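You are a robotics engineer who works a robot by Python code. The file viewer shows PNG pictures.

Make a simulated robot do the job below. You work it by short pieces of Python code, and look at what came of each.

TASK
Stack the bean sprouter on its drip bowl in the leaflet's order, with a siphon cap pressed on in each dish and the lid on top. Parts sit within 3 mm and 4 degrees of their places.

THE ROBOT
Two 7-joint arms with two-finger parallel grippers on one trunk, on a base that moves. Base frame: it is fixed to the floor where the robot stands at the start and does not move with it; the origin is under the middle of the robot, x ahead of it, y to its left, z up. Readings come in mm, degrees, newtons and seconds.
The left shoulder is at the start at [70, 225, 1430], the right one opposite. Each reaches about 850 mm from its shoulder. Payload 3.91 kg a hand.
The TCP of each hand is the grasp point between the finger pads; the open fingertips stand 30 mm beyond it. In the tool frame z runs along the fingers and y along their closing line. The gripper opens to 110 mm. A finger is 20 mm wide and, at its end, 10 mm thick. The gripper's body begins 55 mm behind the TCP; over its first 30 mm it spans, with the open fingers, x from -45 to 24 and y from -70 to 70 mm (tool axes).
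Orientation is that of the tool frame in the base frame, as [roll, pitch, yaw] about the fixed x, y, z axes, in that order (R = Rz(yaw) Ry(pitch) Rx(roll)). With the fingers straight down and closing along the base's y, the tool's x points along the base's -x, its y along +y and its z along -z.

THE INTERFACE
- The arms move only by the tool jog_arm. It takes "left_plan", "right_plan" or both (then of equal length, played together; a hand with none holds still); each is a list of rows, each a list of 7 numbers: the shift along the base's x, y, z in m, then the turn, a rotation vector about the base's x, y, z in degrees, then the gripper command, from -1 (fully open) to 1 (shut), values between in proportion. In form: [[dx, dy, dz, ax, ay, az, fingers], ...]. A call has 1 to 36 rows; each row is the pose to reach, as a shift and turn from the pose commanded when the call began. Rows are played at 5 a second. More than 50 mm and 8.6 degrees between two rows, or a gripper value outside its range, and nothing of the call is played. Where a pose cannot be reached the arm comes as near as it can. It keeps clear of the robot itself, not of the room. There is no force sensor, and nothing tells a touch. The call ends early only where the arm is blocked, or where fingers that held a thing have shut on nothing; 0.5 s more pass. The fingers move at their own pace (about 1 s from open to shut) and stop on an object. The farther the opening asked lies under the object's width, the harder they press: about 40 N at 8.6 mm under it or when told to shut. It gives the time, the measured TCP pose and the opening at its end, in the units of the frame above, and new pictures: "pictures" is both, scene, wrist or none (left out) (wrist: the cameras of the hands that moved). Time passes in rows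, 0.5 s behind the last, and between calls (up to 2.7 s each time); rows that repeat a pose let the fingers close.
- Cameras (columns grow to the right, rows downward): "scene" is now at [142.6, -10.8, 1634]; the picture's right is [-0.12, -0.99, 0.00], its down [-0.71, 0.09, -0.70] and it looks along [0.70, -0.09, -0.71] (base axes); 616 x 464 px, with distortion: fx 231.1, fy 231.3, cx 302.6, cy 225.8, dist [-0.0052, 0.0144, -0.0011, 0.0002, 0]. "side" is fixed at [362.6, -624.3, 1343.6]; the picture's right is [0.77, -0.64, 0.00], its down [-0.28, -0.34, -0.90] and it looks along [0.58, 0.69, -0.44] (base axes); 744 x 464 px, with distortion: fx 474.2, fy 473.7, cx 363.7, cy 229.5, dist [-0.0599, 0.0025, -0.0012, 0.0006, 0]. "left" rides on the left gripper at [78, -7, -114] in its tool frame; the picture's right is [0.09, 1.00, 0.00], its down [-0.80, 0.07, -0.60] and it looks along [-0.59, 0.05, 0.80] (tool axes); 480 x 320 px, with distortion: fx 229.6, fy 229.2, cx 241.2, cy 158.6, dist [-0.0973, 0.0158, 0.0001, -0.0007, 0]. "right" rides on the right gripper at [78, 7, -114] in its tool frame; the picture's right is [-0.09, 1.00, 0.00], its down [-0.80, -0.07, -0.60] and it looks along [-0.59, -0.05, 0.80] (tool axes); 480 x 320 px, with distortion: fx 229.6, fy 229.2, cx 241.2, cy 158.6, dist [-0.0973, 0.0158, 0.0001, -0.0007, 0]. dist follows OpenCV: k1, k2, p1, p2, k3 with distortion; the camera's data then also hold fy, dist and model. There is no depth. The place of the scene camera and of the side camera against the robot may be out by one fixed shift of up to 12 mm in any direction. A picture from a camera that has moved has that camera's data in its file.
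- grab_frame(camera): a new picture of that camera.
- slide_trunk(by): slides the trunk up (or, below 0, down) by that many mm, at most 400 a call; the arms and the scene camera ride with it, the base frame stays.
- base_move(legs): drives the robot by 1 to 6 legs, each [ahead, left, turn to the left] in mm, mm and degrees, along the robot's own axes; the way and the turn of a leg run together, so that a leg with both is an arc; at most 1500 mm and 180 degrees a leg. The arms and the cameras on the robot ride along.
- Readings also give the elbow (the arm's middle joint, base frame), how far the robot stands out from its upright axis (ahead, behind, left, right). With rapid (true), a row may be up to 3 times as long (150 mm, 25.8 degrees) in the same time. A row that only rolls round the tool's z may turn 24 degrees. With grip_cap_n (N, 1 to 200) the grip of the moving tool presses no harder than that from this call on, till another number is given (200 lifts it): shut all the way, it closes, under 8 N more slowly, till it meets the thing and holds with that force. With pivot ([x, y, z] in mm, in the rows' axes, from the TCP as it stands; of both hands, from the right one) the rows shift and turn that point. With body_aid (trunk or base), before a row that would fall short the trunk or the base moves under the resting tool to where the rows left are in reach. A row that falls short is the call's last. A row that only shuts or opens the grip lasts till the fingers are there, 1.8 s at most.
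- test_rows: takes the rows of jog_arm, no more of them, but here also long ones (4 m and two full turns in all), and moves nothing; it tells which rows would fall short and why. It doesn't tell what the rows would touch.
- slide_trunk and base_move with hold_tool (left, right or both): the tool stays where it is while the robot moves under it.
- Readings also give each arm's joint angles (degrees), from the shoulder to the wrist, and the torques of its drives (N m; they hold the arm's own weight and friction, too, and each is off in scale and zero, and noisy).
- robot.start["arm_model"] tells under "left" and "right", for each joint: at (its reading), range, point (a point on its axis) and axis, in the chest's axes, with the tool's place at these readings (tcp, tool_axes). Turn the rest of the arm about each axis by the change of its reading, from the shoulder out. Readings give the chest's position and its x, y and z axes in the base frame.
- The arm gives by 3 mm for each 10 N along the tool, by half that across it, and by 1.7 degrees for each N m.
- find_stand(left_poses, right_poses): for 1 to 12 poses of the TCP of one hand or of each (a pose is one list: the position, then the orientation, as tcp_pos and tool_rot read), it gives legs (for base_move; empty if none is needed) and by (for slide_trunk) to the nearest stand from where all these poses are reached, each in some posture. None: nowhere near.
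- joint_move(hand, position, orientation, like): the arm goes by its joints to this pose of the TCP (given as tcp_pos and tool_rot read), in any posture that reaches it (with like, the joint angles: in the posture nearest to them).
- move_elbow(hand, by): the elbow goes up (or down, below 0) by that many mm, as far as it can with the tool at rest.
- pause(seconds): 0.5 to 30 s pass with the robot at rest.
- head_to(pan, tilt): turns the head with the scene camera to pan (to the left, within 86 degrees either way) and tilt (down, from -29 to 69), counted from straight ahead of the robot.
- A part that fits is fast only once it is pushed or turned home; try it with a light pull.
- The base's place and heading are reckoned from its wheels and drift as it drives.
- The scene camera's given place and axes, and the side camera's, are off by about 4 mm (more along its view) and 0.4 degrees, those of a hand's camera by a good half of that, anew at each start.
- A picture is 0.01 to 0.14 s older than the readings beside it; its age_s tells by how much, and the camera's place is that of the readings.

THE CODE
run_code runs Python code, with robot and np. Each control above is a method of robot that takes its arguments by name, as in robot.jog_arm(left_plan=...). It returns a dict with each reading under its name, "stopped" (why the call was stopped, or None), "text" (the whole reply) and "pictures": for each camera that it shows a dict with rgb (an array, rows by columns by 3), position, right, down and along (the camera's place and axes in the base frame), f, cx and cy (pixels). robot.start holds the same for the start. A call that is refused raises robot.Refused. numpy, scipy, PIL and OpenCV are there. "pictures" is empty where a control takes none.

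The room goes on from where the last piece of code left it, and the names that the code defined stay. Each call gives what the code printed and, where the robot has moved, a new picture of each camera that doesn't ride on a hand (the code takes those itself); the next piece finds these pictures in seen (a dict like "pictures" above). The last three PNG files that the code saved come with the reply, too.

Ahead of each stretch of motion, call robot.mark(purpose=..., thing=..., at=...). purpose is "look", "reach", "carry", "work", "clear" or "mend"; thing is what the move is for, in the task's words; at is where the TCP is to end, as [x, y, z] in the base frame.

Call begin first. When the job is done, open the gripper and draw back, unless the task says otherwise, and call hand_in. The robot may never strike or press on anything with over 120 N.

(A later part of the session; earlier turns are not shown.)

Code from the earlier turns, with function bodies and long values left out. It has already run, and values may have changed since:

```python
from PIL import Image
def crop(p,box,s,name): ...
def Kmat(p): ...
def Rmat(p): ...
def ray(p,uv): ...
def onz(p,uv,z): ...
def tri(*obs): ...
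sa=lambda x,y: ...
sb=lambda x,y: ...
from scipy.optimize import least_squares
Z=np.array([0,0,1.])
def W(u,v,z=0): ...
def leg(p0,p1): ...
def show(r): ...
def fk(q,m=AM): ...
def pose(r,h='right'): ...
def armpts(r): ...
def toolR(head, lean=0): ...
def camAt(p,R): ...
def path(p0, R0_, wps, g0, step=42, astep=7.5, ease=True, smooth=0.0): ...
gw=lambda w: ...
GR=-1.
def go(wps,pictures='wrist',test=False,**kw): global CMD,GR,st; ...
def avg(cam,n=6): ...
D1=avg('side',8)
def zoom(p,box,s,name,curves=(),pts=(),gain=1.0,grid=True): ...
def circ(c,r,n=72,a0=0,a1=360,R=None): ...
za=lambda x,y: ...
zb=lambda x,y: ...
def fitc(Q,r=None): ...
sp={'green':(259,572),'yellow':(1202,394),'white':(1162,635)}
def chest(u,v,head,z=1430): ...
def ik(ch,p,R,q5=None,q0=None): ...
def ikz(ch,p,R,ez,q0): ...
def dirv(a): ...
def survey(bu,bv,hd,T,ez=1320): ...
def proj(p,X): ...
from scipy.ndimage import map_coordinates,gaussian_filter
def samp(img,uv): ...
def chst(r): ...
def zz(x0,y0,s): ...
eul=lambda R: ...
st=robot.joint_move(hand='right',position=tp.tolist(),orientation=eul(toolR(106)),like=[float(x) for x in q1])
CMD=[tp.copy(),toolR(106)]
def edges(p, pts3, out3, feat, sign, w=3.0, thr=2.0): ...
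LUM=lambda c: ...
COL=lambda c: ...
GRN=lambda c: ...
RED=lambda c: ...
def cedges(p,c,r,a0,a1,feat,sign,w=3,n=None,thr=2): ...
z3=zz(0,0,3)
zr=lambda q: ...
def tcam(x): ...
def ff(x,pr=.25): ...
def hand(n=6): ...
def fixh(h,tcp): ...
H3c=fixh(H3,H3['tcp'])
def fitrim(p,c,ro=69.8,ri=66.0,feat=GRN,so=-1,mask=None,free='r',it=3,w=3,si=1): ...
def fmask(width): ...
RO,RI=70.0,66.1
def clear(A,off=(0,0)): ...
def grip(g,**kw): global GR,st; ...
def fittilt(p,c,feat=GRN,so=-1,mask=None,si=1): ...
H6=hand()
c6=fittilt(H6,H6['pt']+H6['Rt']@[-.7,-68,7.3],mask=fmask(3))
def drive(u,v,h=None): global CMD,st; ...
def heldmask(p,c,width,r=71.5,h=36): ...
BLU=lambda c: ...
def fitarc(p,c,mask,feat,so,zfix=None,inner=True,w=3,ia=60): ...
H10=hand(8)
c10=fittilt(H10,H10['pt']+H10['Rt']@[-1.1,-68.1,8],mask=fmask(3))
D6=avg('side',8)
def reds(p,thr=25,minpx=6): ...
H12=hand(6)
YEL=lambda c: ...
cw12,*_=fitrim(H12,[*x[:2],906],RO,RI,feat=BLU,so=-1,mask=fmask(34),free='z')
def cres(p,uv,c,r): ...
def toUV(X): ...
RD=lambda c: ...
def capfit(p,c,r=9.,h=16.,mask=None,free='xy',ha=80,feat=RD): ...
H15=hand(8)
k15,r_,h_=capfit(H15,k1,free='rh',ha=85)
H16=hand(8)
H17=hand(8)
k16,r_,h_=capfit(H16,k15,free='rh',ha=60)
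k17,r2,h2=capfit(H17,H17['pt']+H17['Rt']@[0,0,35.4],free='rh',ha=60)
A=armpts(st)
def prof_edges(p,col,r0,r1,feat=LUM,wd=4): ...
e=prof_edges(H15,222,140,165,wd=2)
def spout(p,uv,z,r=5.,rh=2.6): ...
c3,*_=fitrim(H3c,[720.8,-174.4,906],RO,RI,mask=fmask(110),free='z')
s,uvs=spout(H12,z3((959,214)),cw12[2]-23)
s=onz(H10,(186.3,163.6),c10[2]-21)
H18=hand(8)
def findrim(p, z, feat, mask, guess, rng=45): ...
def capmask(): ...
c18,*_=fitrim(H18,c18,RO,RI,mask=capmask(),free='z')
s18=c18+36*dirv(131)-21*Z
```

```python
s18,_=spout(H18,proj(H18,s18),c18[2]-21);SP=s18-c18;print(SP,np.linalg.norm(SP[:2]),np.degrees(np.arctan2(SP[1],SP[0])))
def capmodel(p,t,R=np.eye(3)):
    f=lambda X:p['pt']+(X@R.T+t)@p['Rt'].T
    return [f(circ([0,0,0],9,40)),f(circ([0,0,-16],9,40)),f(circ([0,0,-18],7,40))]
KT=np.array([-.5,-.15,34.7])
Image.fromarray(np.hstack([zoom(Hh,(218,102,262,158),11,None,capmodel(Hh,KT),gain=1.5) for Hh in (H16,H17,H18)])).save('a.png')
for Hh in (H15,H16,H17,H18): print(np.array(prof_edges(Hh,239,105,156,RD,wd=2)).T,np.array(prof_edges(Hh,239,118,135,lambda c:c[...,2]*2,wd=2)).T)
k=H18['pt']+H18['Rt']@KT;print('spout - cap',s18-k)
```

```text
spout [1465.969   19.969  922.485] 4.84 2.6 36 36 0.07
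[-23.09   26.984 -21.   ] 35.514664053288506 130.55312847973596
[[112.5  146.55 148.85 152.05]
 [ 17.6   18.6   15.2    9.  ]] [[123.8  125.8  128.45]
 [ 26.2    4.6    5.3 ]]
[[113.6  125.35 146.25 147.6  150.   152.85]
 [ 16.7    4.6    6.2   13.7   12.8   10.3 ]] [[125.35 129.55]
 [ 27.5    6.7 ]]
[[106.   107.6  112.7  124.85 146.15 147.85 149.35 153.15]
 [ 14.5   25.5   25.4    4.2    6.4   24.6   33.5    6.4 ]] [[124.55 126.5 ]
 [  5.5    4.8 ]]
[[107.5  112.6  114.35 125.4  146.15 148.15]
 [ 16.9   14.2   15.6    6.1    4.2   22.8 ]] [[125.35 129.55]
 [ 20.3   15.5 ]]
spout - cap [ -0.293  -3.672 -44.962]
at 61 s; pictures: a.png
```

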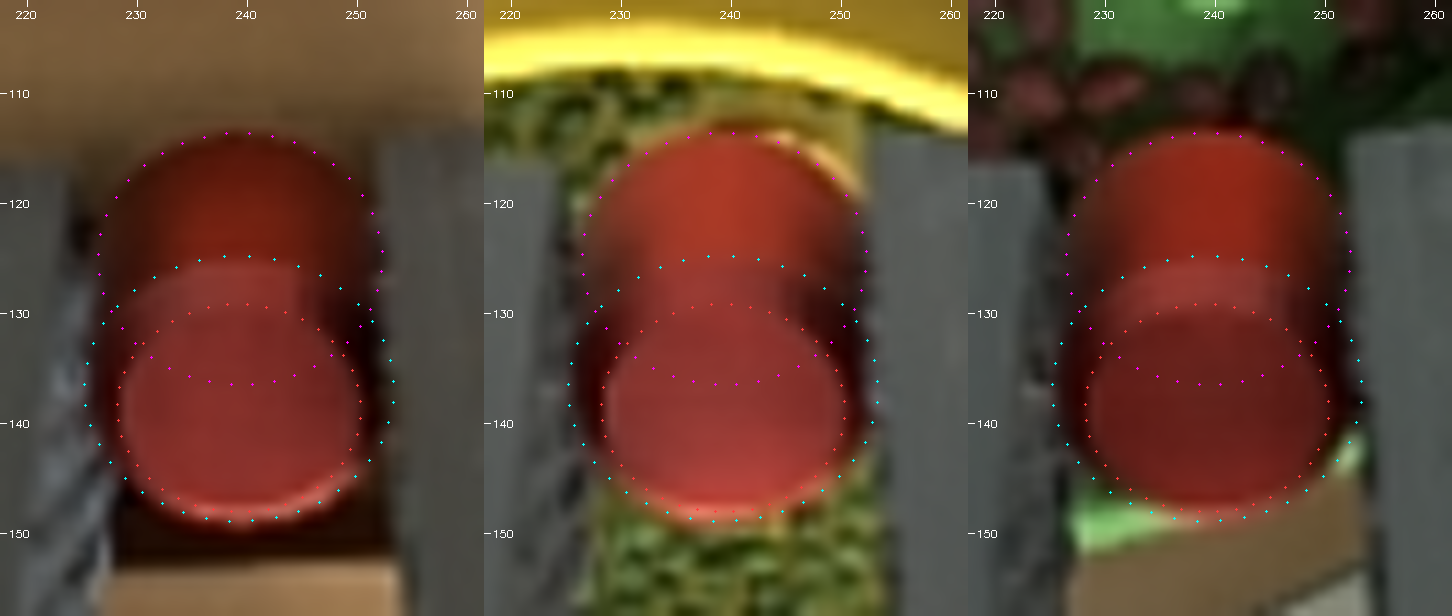

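```python
KT=np.array([-.7,-.1,34.7]);k=H18['pt']+H18['Rt']@KT
d=s18-k+4*Z
go([(CMD[0]+d*[1,1,.5],CMD[1],1.),(CMD[0]+d,CMD[1],1.)],step=14);show(st);print('clear',clear(armpts(st)))
H19=hand(8);c19,*_=fitrim(H19,c18,RO,RI,mask=capmask(),free='z')
def align(Ha,Hb,c,zrel,mask,r=52,excl=None):
    # shift of the bean layer from view a to view b
    g=np.array([(x,y,0) for x in np.arange(-r,r,.7) for y in np.arange(-r,r,.7) if x*x+y*y<r*r])+c+zrel*Z
    def vis(H):
        uv=proj(H,g);o=H['position'];X=o+(g-o)*((c[2]-o[2])/(g[:,2]-o[2]))[:,None]
        return mask(uv)&(uv[:,1]>4)&(uv[:,0]>4)&(np.linalg.norm((X-c)[:,:2],axis=1)<62)
    g=g[vis(Ha)&vis(Hb)]
    if excl is not None: g=g[np.linalg.norm((g-excl)[:,:2],axis=1)>15]
    def F(H):
        l=np.log(LUM(H['rgbf'])+5);return gaussian_filter(l,.8)-gaussian_filter(l,5)
    a=map_coordinates(F(Ha),proj(Ha,g).T[::-1],order=1);Fb=F(Hb)
    f=least_squares(lambda x:map_coordinates(Fb,proj(Hb,g+x-1).T[::-1],order=1)-a,np.ones(3),diff_step=.02,loss='soft_l1',f_scale=.05)
    return f.x-1,round(f.fun.std()/a.std(),2)
sh,q=align(H18,H19,c18,-34,capmask(),excl=s18);print('rim shift',c19-c18,'bean shift',sh,q)
k=H19['pt']+H19['Rt']@KT;print('spout - cap',c19+SP-k,s18+sh-k)
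s=c19+SP;zoom(H19,(195,80,285,160),11,'a.png',[circ(s,5,30),circ(s-12*Z,10,40),circ(s-15*Z,10,40),circ(k,5,30)],gain=1.5)
```

```text
stopped None
time_s 63.0
right_tcp_pos [1467.5, 20.4, 960.0]
right_tool_rot [179.8, -0.2, -85.6]
right_gripper_width 17.5
right_joint angles [55.1, 54.6, -68.9, 39.6, -69.7, -6.3, -23.7]
right_joint torques [15.34, 7.91, 5.08, 0.75, -0.18, -0.01, -0.04]
right_elbow [1214.7, 112.8, 1325.4]
robot x, y, heading [982.9, 572.2, 0.3]
chest position [984.6, 567.6, 1429.7]
tcp uv [1255.321  760.356  960.   ] base uv [1136.766   35.605    0.   ]
clear 134.54216976316118
tcp by cam - cmd [ 0.601  1.468 -0.529] reading - cmd [ 0.305  0.236 -2.039] rot [-0.138  0.095 -0.323] [-0.215  0.183 -0.331]
fit [1489.193   -6.455  944.507] uv [1259.487  794.626  944.507] 70.0 66.1 n 95 48 mad 0.09
rim shift [0.135 0.561 1.022] bean shift [0.208 0.449 0.641] 0.79
spout - cap [-1.681 -1.725 -3.302] [-1.608 -1.836 -3.682]
at 63 s; pictures: scene, side, a.png
```

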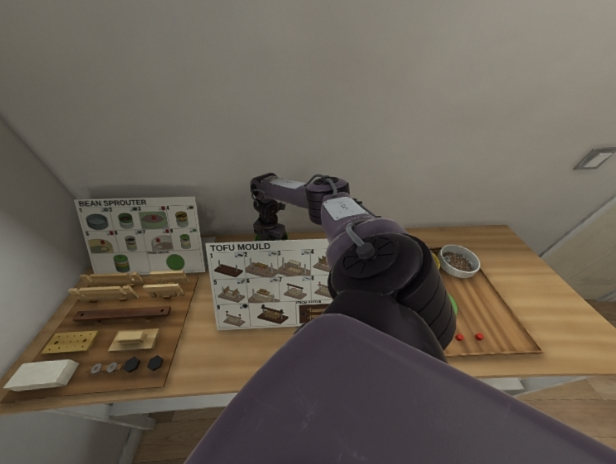

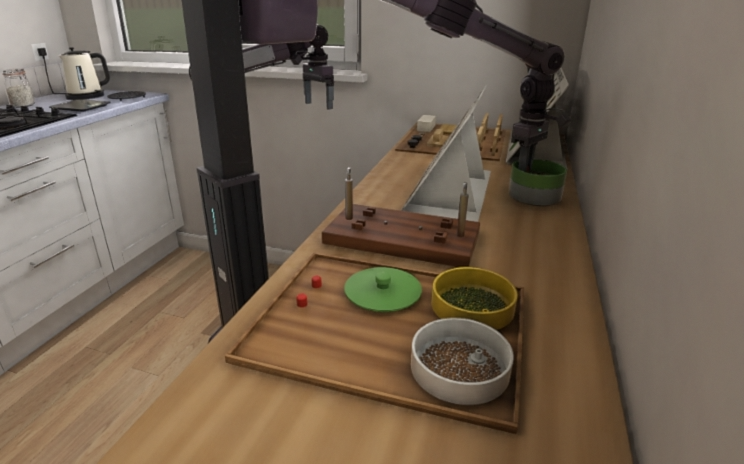

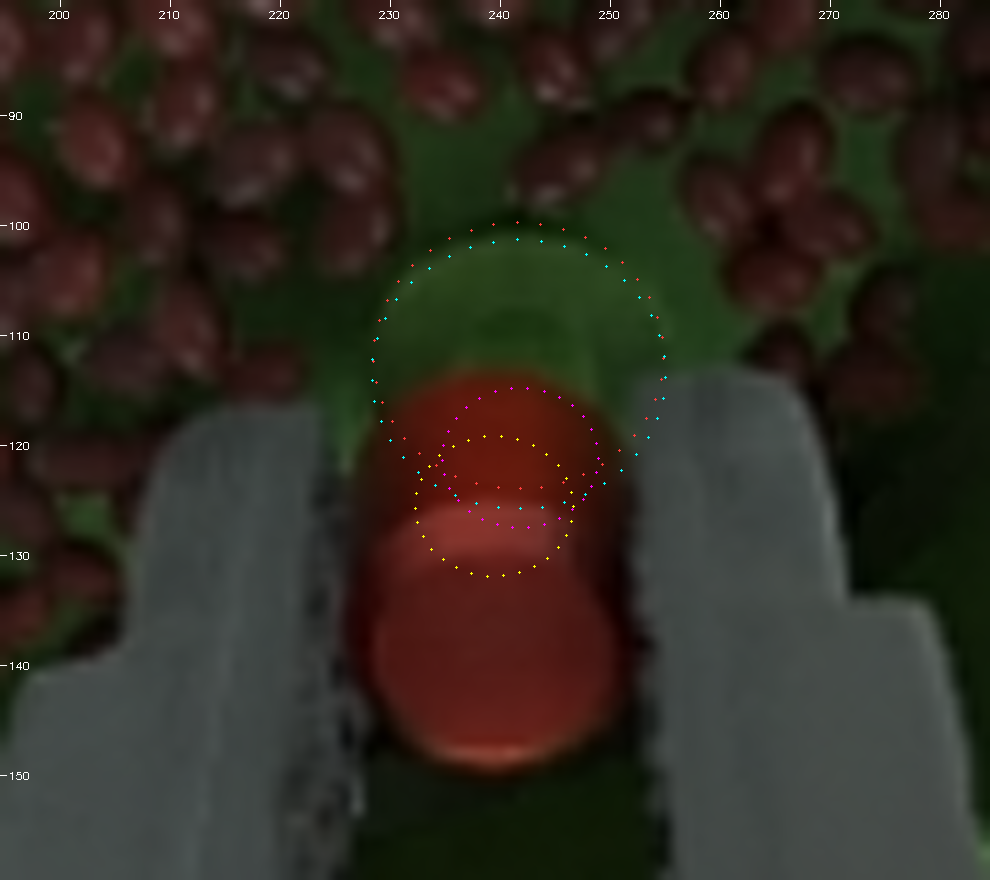

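```python
def nudge(d,n=2,g=None):
    global st,CMD,GR
    d=np.array(d,float);g=GR if g is None else g
    st=robot.jog_arm(right_plan=[[*[float(x) for x in d*(i+1)/n/1000],0,0,0,g] for i in range(n)]);GR=g
    if st['stopped']: print('STOPPED',st['text']);CMD=list(pose(st))
    else: CMD[0]=CMD[0]+d
    print('tq',st['right_joint torques'],'w',st['right_gripper_width'])
def capcheck(Href,cref,feat,name='a.png'):
    Hn=hand(8);c,*_=fitrim(Hn,cref,RO,RI,feat=feat,mask=capmask(),free='z')
    sh,q=align(Href,Hn,cref,-34,capmask(),excl=cref+SP)
    k=Hn['pt']+Hn['Rt']@KT;e1=c+SP-k;e2=cref+SP+sh-k;print('spout - cap: rim',e1,'beans',e2,q)
    s=c+SP;zoom(Hn,(195,80,285,160),11,name,[circ(s-12*Z,10,40),circ(s-15*Z,10,40)]+capmodel(Hn,KT),gain=1.5)
    return Hn,(e1+e2)/2
nudge([-1.65,-1.8,-1.2])
H20,e=capcheck(H18,c18,GRN)
```

```text
tq [15.18, 7.24, 5.06, 0.93, -0.02, -0.1, -0.02] w 17.5
tcp by cam - cmd [ 0.53   0.672 -1.593] reading - cmd [ 1.555 -0.364 -0.939] rot [-0.185  0.079 -0.431] [-0.215  0.183 -0.331]
fit [1488.966   -6.966  942.755] uv [1259.023  794.94   942.755] 70.0 66.1 n 92 50 mad 0.08
spout - cap: rim [-0.197  0.388 -2.789] beans [-0.144  0.288 -3.064] 0.77
at 64 s; pictures: scene, side, a.png
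```

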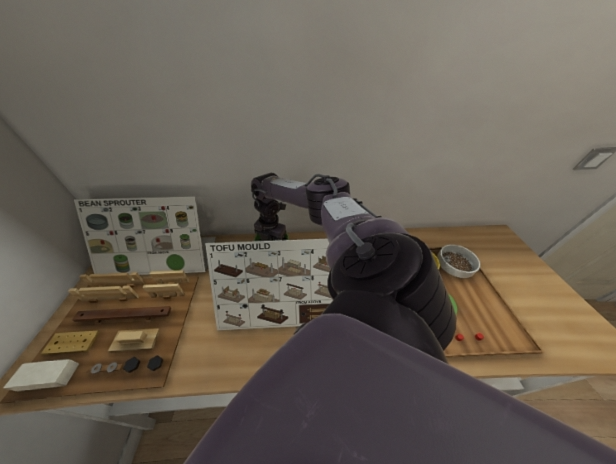

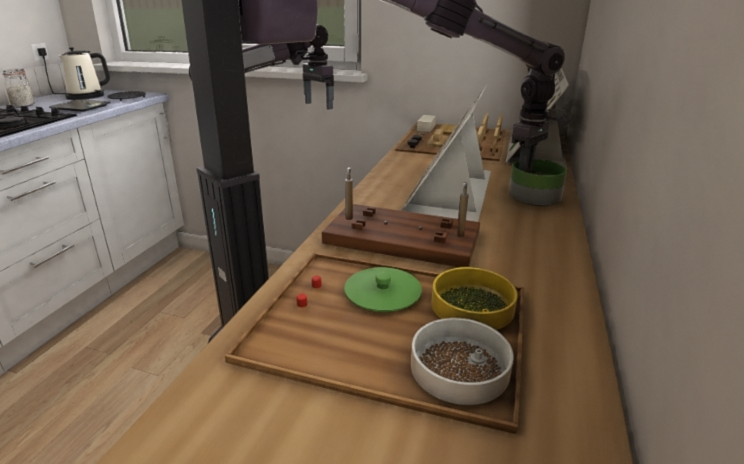

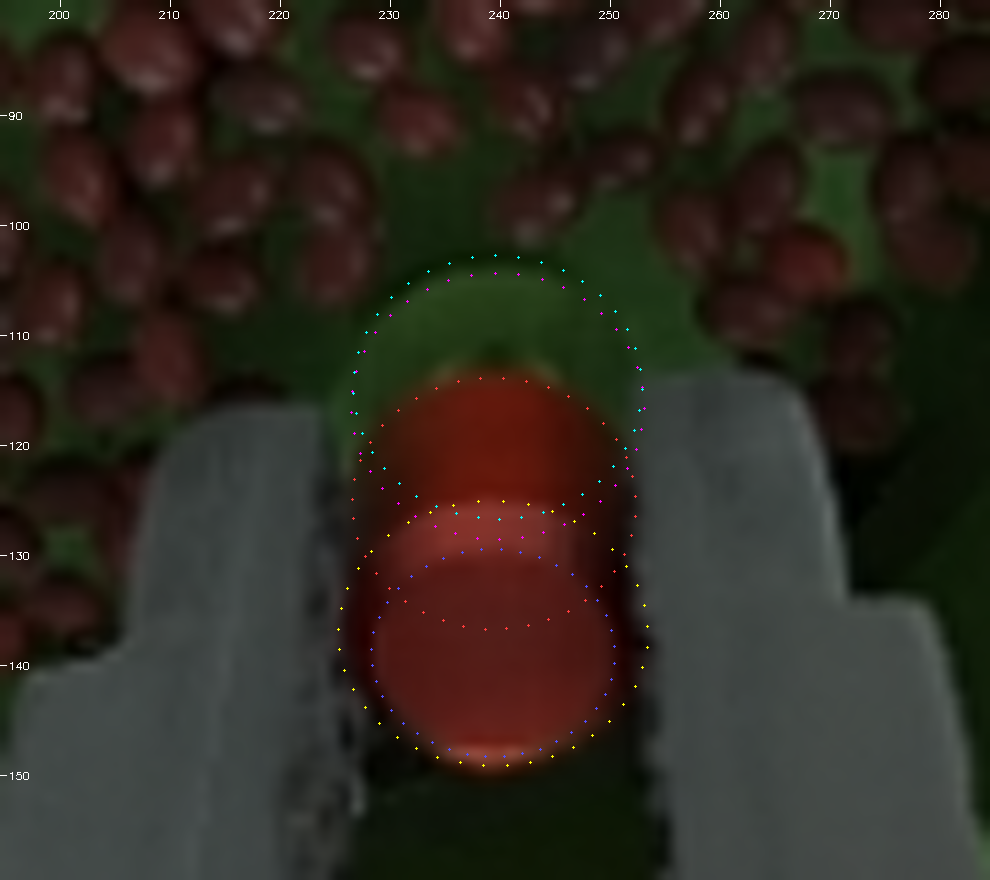

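```python
def force(r,r0):
    pts,t,R,ax=fk(r['right_joint angles']);J=np.cross(ax,(t+R[:,2]*30-pts)/1000);Cc=np.array(r['chest axes']).T
    dt=np.array(r['right_joint torques'])-r0['right_joint torques'];w=1/np.array([.6,.6,.35,.3,.08,.08,.05])
    return -(Cc@np.linalg.lstsq(J*w[:,None],dt*w,rcond=None)[0])
stf=st
robot.mark(purpose='work',thing='siphon cap',at=(CMD[0]-15*Z).tolist())
nudge([-.15,.25,-8.5],3);print('F',force(st,stf))
H21,e=capcheck(H18,c18,GRN)
```

```text
tq [14.42, 7.56, 4.99, 0.9, 0.0, -0.1, -0.03] w 17.5
F [-0.012  0.107  1.013]
tcp by cam - cmd [ 0.089  0.376 -0.127] reading - cmd [-0.395  0.886 -0.339] rot [-0.21   0.135 -0.3  ] [-0.215  0.183 -0.331]
fit [1489.204   -7.259  943.208] uv [1259.069  795.314  943.208] 70.0 66.1 n 90 44 mad 0.09
spout - cap: rim [0.666 0.156 4.698] beans [ 0.828 -0.004  4.194] 0.84
at 64 s; pictures: scene, side, a.png
```

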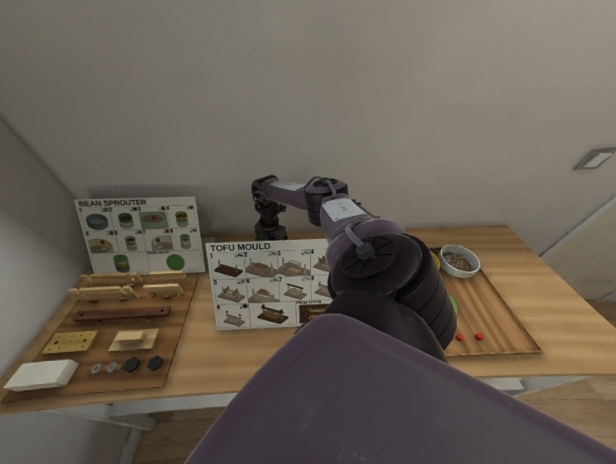

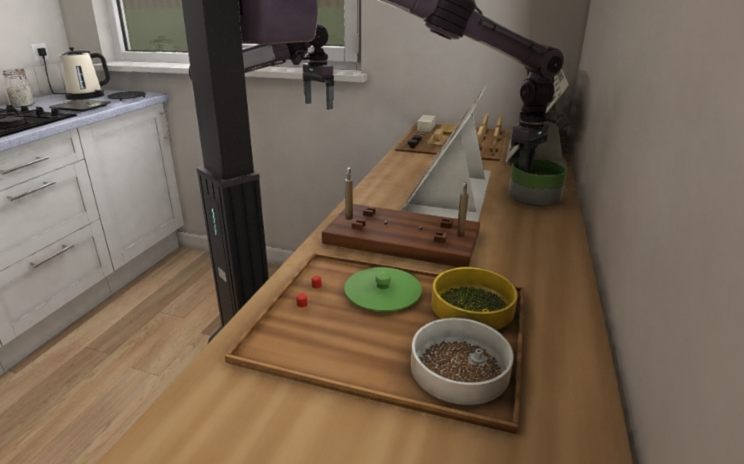

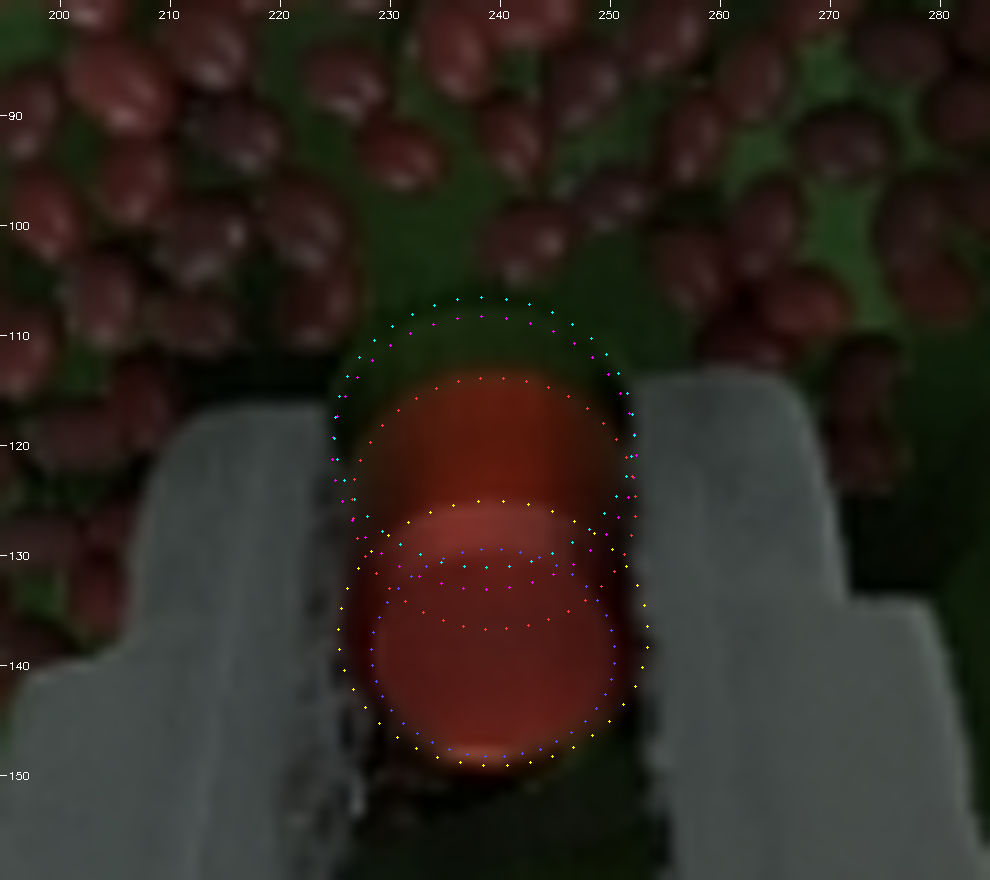

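```python
nudge([.5,0,-12.5],4);print('F',force(st,stf))
H22,e=capcheck(H18,c18,GRN)
```

```text
tq [10.19, 4.89, 2.31, 0.59, 0.27, -0.03, -0.07] w 17.5
F [-0.895  0.37  14.673]
tcp by cam - cmd [0.263 2.294 6.22 ] reading - cmd [0.405 1.386 4.061] rot [-0.25   0.049 -0.376] [-0.207  0.084 -0.33 ]
fit [1489.366   -5.45   943.939] uv [1260.166  793.865  943.939] 70.0 66.1 n 86 44 mad 0.08
spout - cap: rim [ 0.102  0.071 11.582] beans [ 0.222 -0.018 10.994] 0.91
at 66 s; pictures: scene, side, a.png
```

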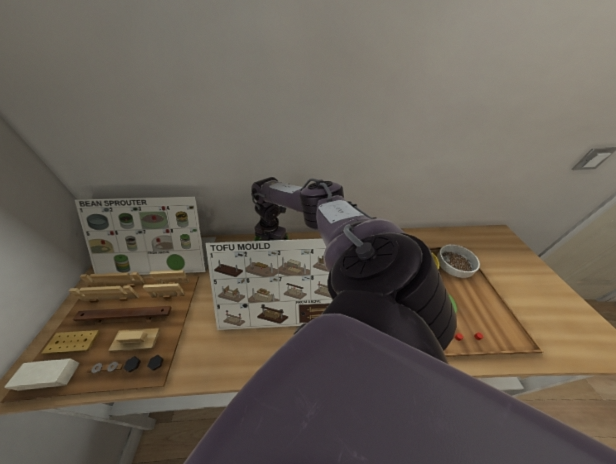

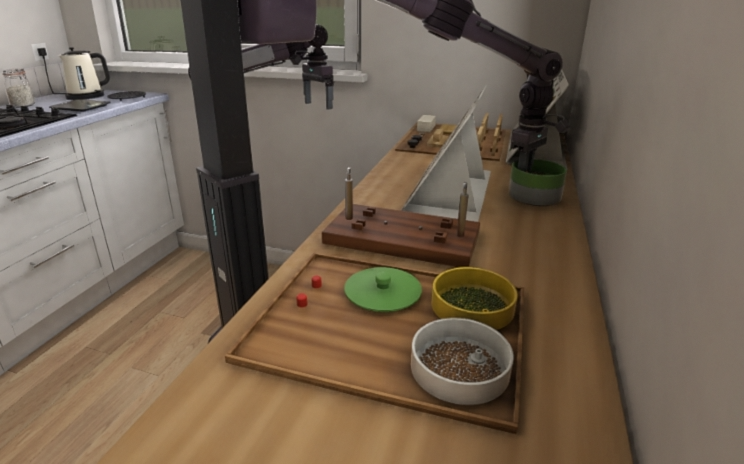

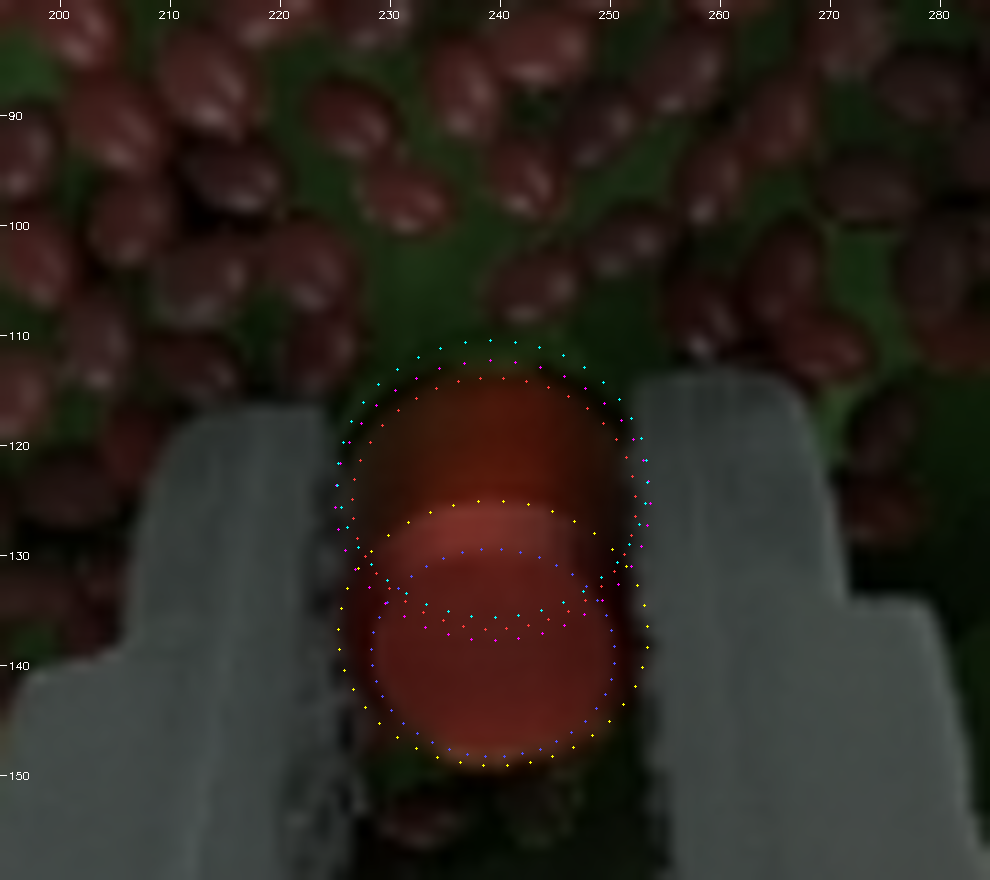

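```python
nudge([0,0,-4.5],2);print('F',force(st,stf))
H23,e=capcheck(H18,c18,GRN)
print('hand vs dish since last',align(H22,H23,c18,-34,capmask(),excl=c18+SP)[0]-(H23['pt']-H22['pt']))
```

```text
tq [5.45, 3.02, 1.28, 0.45, 0.11, 0.12, -0.12] w 17.5
F [-0.736 -0.265 24.43 ]
tcp by cam - cmd [-0.75   1.838  9.919] reading - cmd [0.305 1.486 8.561] rot [-0.326 -0.092 -0.527] [-0.291 -0.123 -0.43 ]
fit [1488.37    -5.985  943.133] uv [1259.038  793.791  943.133] 70.0 66.1 n 86 47 mad 0.09
spout - cap: rim [ 0.031  0.038 11.578] beans [ 0.176 -0.037 10.854] 0.91
hand vs dish since last [ 0.014 -0.094 -0.047]
at 66 s; pictures: scene, side, a.png
```

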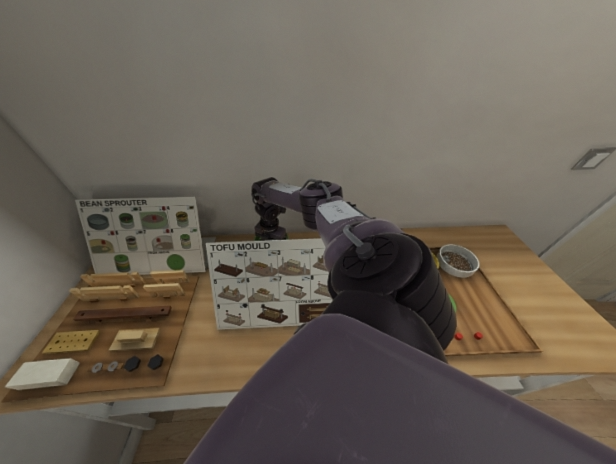

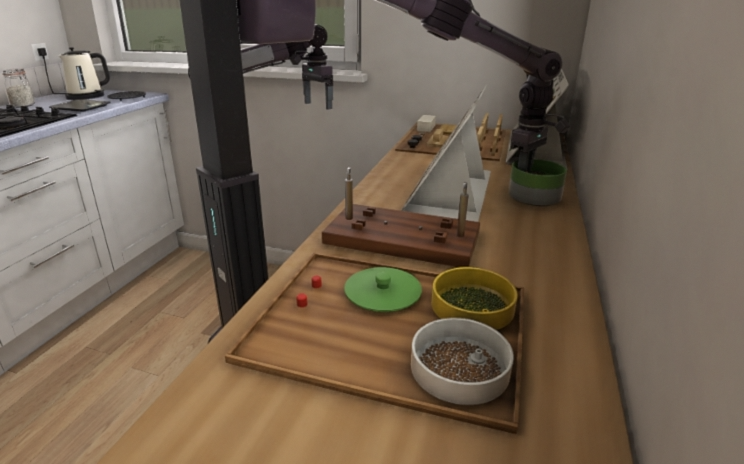

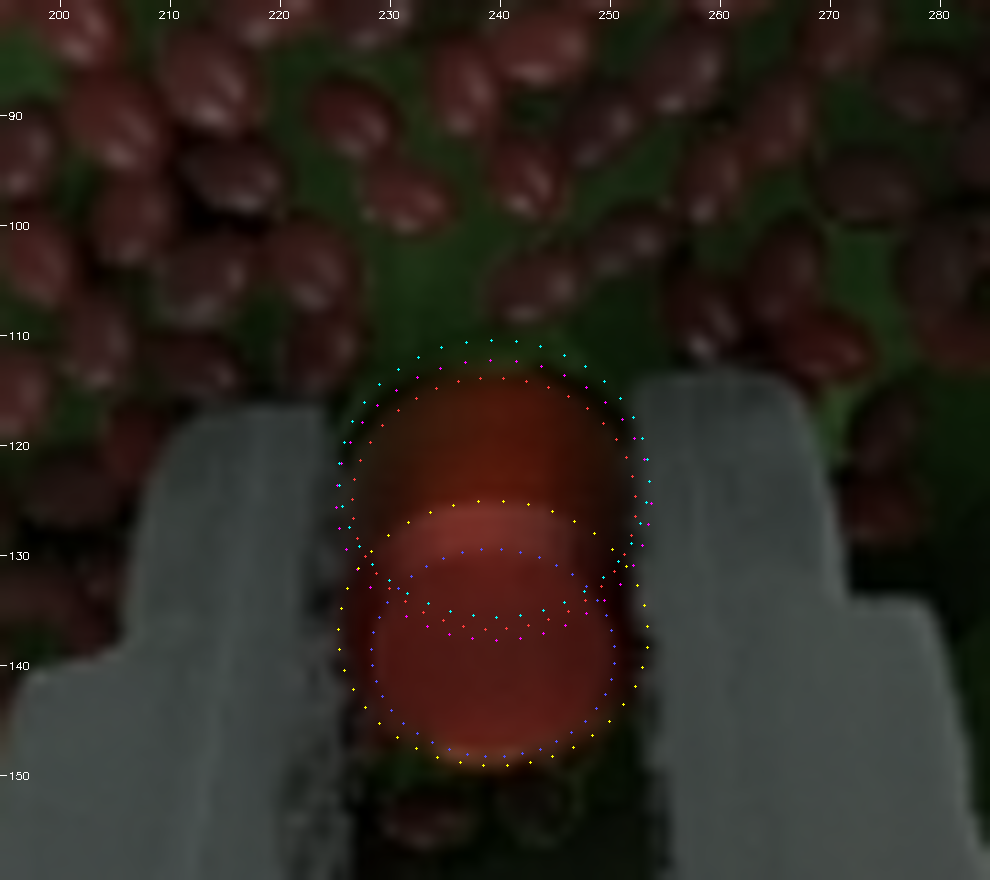

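```python
nudge([0,0,13],3);print('F',force(st,stf))
H24,e=capcheck(H18,c18,GRN)
print('hand vs dish since last',align(H23,H24,c18,-34,capmask(),excl=c18+SP)[0]-(H24['pt']-H23['pt']),'hand rose',H24['pt']-H23['pt'])
D7=avg('side',8);Image.fromarray(np.hstack([zoom(D6,(500,140,580,215),9,None,gain=1.6),zoom(D7,(500,140,580,215),9,None,gain=1.6)])).save('b.png')
```

```text
tq [15.94, 8.4, 5.1, 1.21, -0.11, -0.16, 0.05] w 17.5
F [ 0.397  0.12  -2.44 ]
tcp by cam - cmd [0.223 1.96  0.099] reading - cmd [ 0.305 -0.014 -0.539] rot [-0.118  0.221 -0.303] [-0.132  0.391 -0.331]
fit [1489.202   -5.712  945.952] uv [1259.888  794.001  945.952] 70.0 66.1 n 85 49 mad 0.1
spout - cap: rim [ 0.082  0.062 11.216] beans [ 0.137 -0.026 10.723] 0.91
hand vs dish since last [-0.14   0.195 -0.309] hand rose [0.973 0.122 3.179]
at 67 s; pictures: scene, side, a.png, b.png
```

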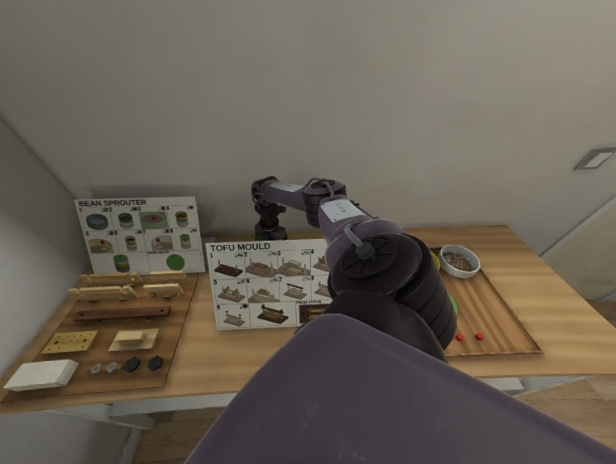

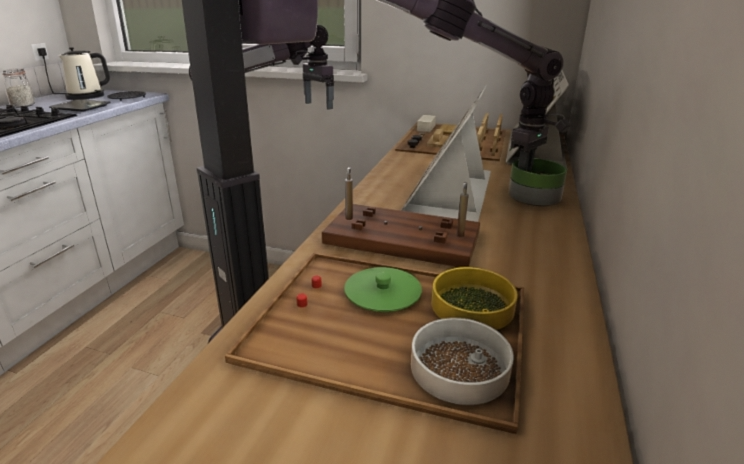

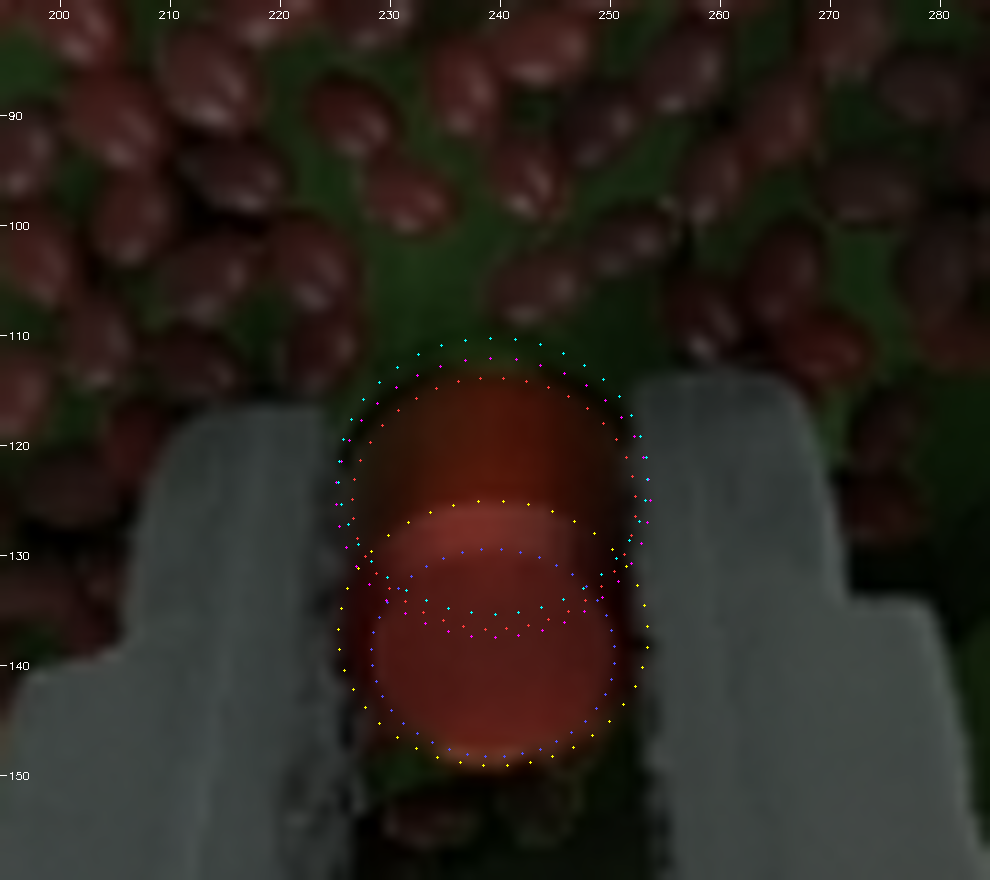

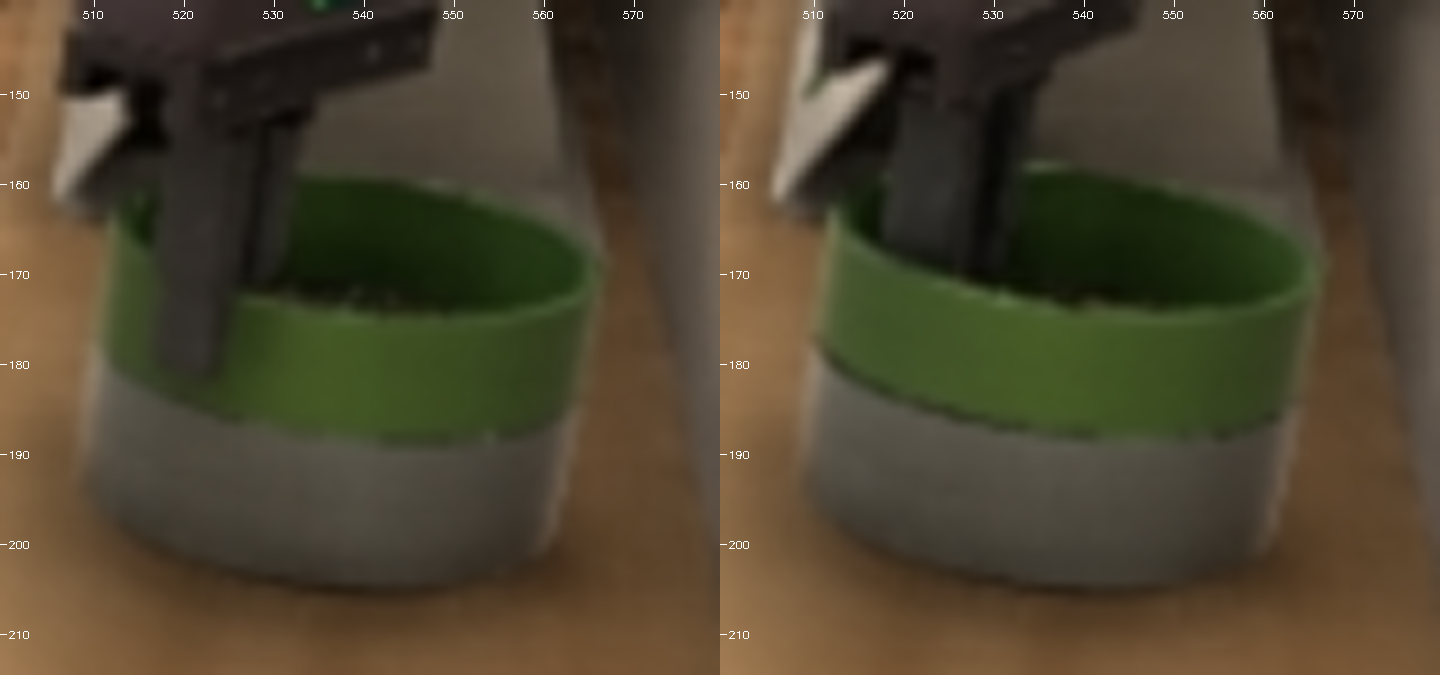

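```python
nudge([0,0,-3.8],2)
robot.mark(purpose='clear',thing='siphon cap',at=(CMD[0]+[0,0,56]).tolist())
grip(gw(25))
go([(CMD[0]+[0,0,56],CMD[1],gw(25))],step=22);show(st)
H25=hand(8);c25=fittilt(H25,c18,mask=fmask(25))
def seatcheck(Hn,c,name='a.png'):
    s=c+SP-12*Z;k,r_,h_=capfit(Hn,s,free='xy',ha=60,mask=fmask(25));print('cap - seat',k-s)
    zoom(Hn,(190,60,290,140),11,name,[circ(s,10,40),circ(s,9,40),circ(s+16*Z,9,40),circ(s+18*Z,7,40)],gain=1.5)
seatcheck(H25,c25)
D8=avg('side',8);Image.fromarray(np.hstack([zoom(D6,(500,140,580,215),9,None,gain=1.6),zoom(D8,(500,140,580,215),9,None,gain=1.6)])).save('b.png')
```

```text
tq [12.77, 6.81, 4.27, 0.95, -0.36, 0.06, 0.02] w 17.5
width 24.8 None
stopped None
time_s 70.7
right_tcp_pos [1466.5, 19.8, 998.6]
right_tool_rot [179.9, -0.2, -85.6]
right_gripper_width 24.8
right_joint angles [56.5, 59.9, -66.6, 48.1, -74.4, -8.1, -20.2]
right_joint torques [14.45, 7.78, 6.32, 1.28, -0.17, -0.12, 0.07]
right_elbow [1199.7, 97.6, 1343.2]
robot x, y, heading [982.9, 572.2, 0.3]
chest position [985.1, 567.6, 1428.7]
tcp uv [1254.155  760.335  998.6  ] base uv [1136.766   35.605    0.   ]
tcp by cam - cmd [-0.595  1.567  0.538] reading - cmd [ 0.605  1.186 -1.939] rot [-0.163  0.012 -0.351] [-0.207  0.084 -0.33 ]
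fit [1489.5     -6.313  944.945] uv [1259.822  794.669  944.945] 70.0 66.1 n 101 55 mad 0.09
  with tilt [-0.051 -0.054 -0.058  0.105 -0.13 ] mad 0.08 in tool [ 28.107 -22.13   56.202]
cap [1466.378   20.489  911.945] uv [1254.417  759.686  911.945] r 9.0 h 16.0 30 30 mad 0.16 tool [-0.476 -1.136 89.13 ]
cap - seat [-0.032 -0.181  0.   ]
at 71 s; pictures: scene, side, a.png, b.png
```

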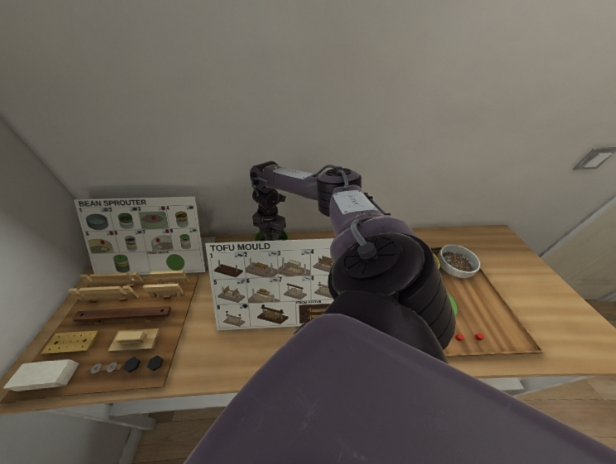

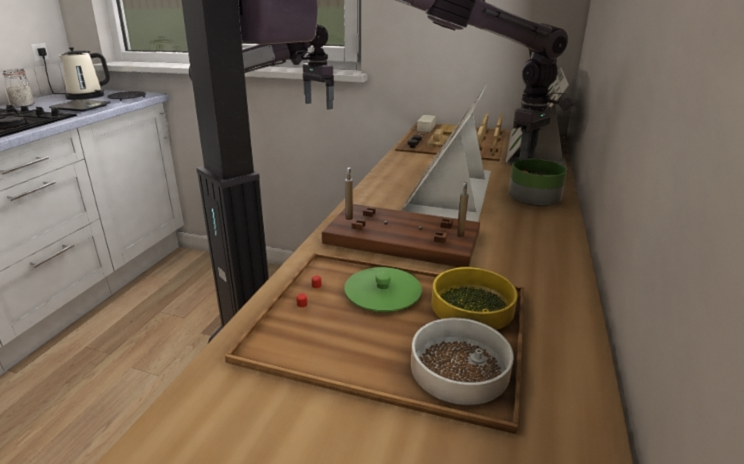

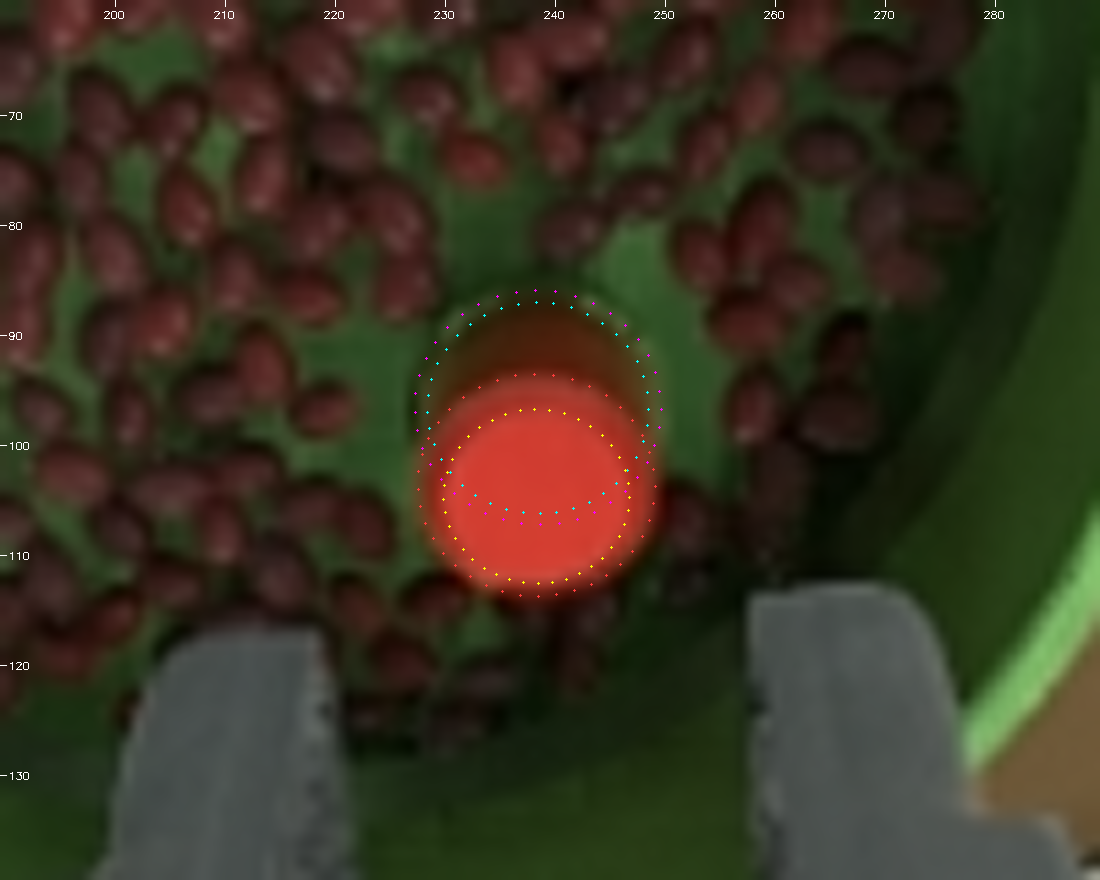

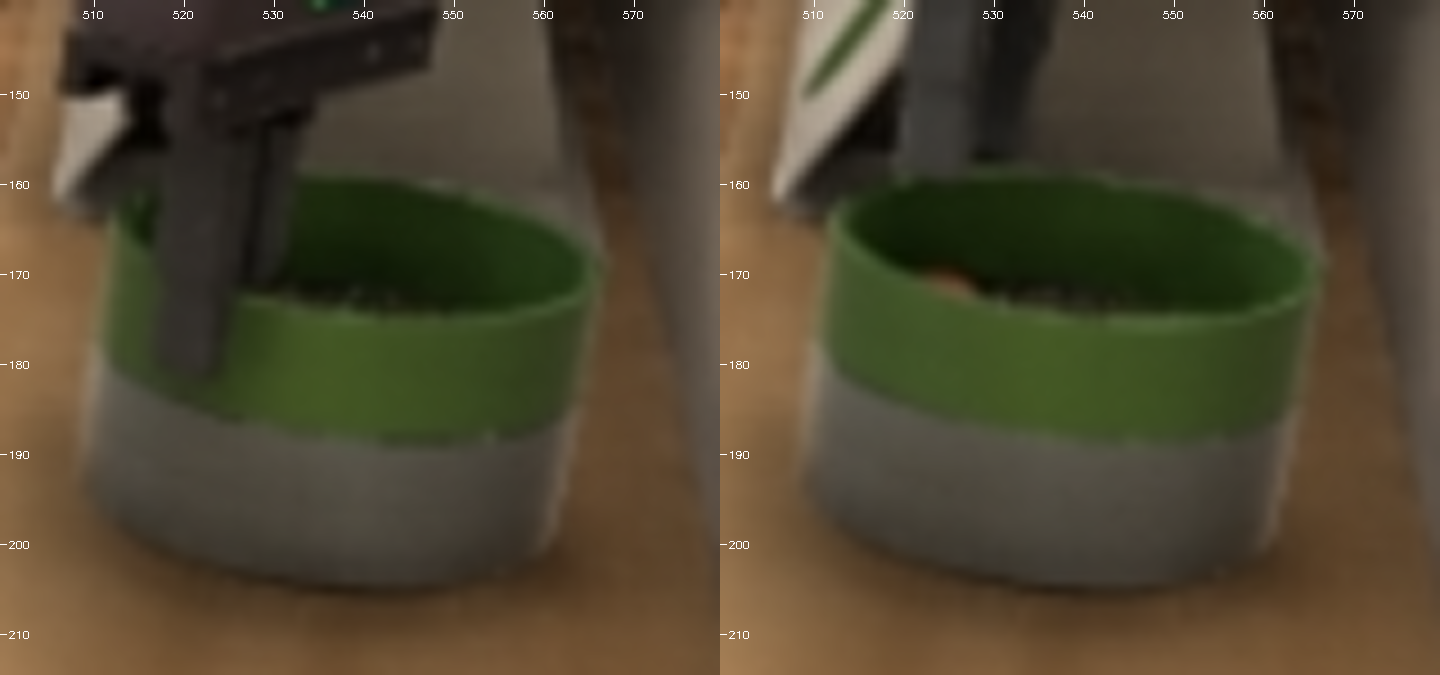

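```python
robot.mark(purpose='reach',thing='yellow dish',at=W(614,646,913).tolist())
drive(505,32)
H26=hand(8)
cw=findrim(H26,905.6,BLU,fmask(25),cw12,30);cw,*_=fitrim(H26,cw,RO,RI,feat=BLU,mask=fmask(25),free='z')
cy=findrim(H26,905.6,YEL,fmask(25),cw+W(162,0),12);cy,*_=fitrim(H26,cy,RO,RI,feat=YEL,mask=fmask(25),free='xy')
zoom(H26,(0,0,480,220),3,'a.png',[circ(cw,RO),circ(cy,RO),circ(cy+36*dirv(254)-21*Z,5,20)],gain=1.2)
```

```text
stopped None
time_s 74.3
right_tcp_pos [938.4, -316.5, 1000.7]
right_tool_rot [179.8, -0.3, -86.1]
right_gripper_width 24.8
right_joint angles [56.6, 59.7, -66.6, 48.0, -74.4, -8.1, -20.2]
right_joint torques [13.78, 8.38, 6.45, 1.26, -0.05, -0.04, -0.05]
right_elbow [670.4, -237.6, 1345.3]
robot x, y, heading [454.2, 237.4, 0.0]
chest position [463.0, 236.8, 1429.7]
tcp uv [ 628.089  765.683 1000.7  ] base uv [510.986  39.363   0.   ]
cmd-meas [ 0.101 -0.277 -0.161]
tcp by cam - cmd [ 0.199  1.366 -0.454] reading - cmd [-0.101  0.277  0.161] rot [-0.302  0.147 -0.44 ] [-0.313  0.178 -0.281]
fit [ 798.202 -315.052  906.602] uv [509.962 690.162 906.602] 70.0 66.1 n 108 100 mad 0.09
fit [ 933.677 -231.47   905.6  ] uv [669.143 691.071 905.6  ] 70.0 66.1 n 3 14 mad 0.1
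at 74 s; pictures: scene, side, a.png
```

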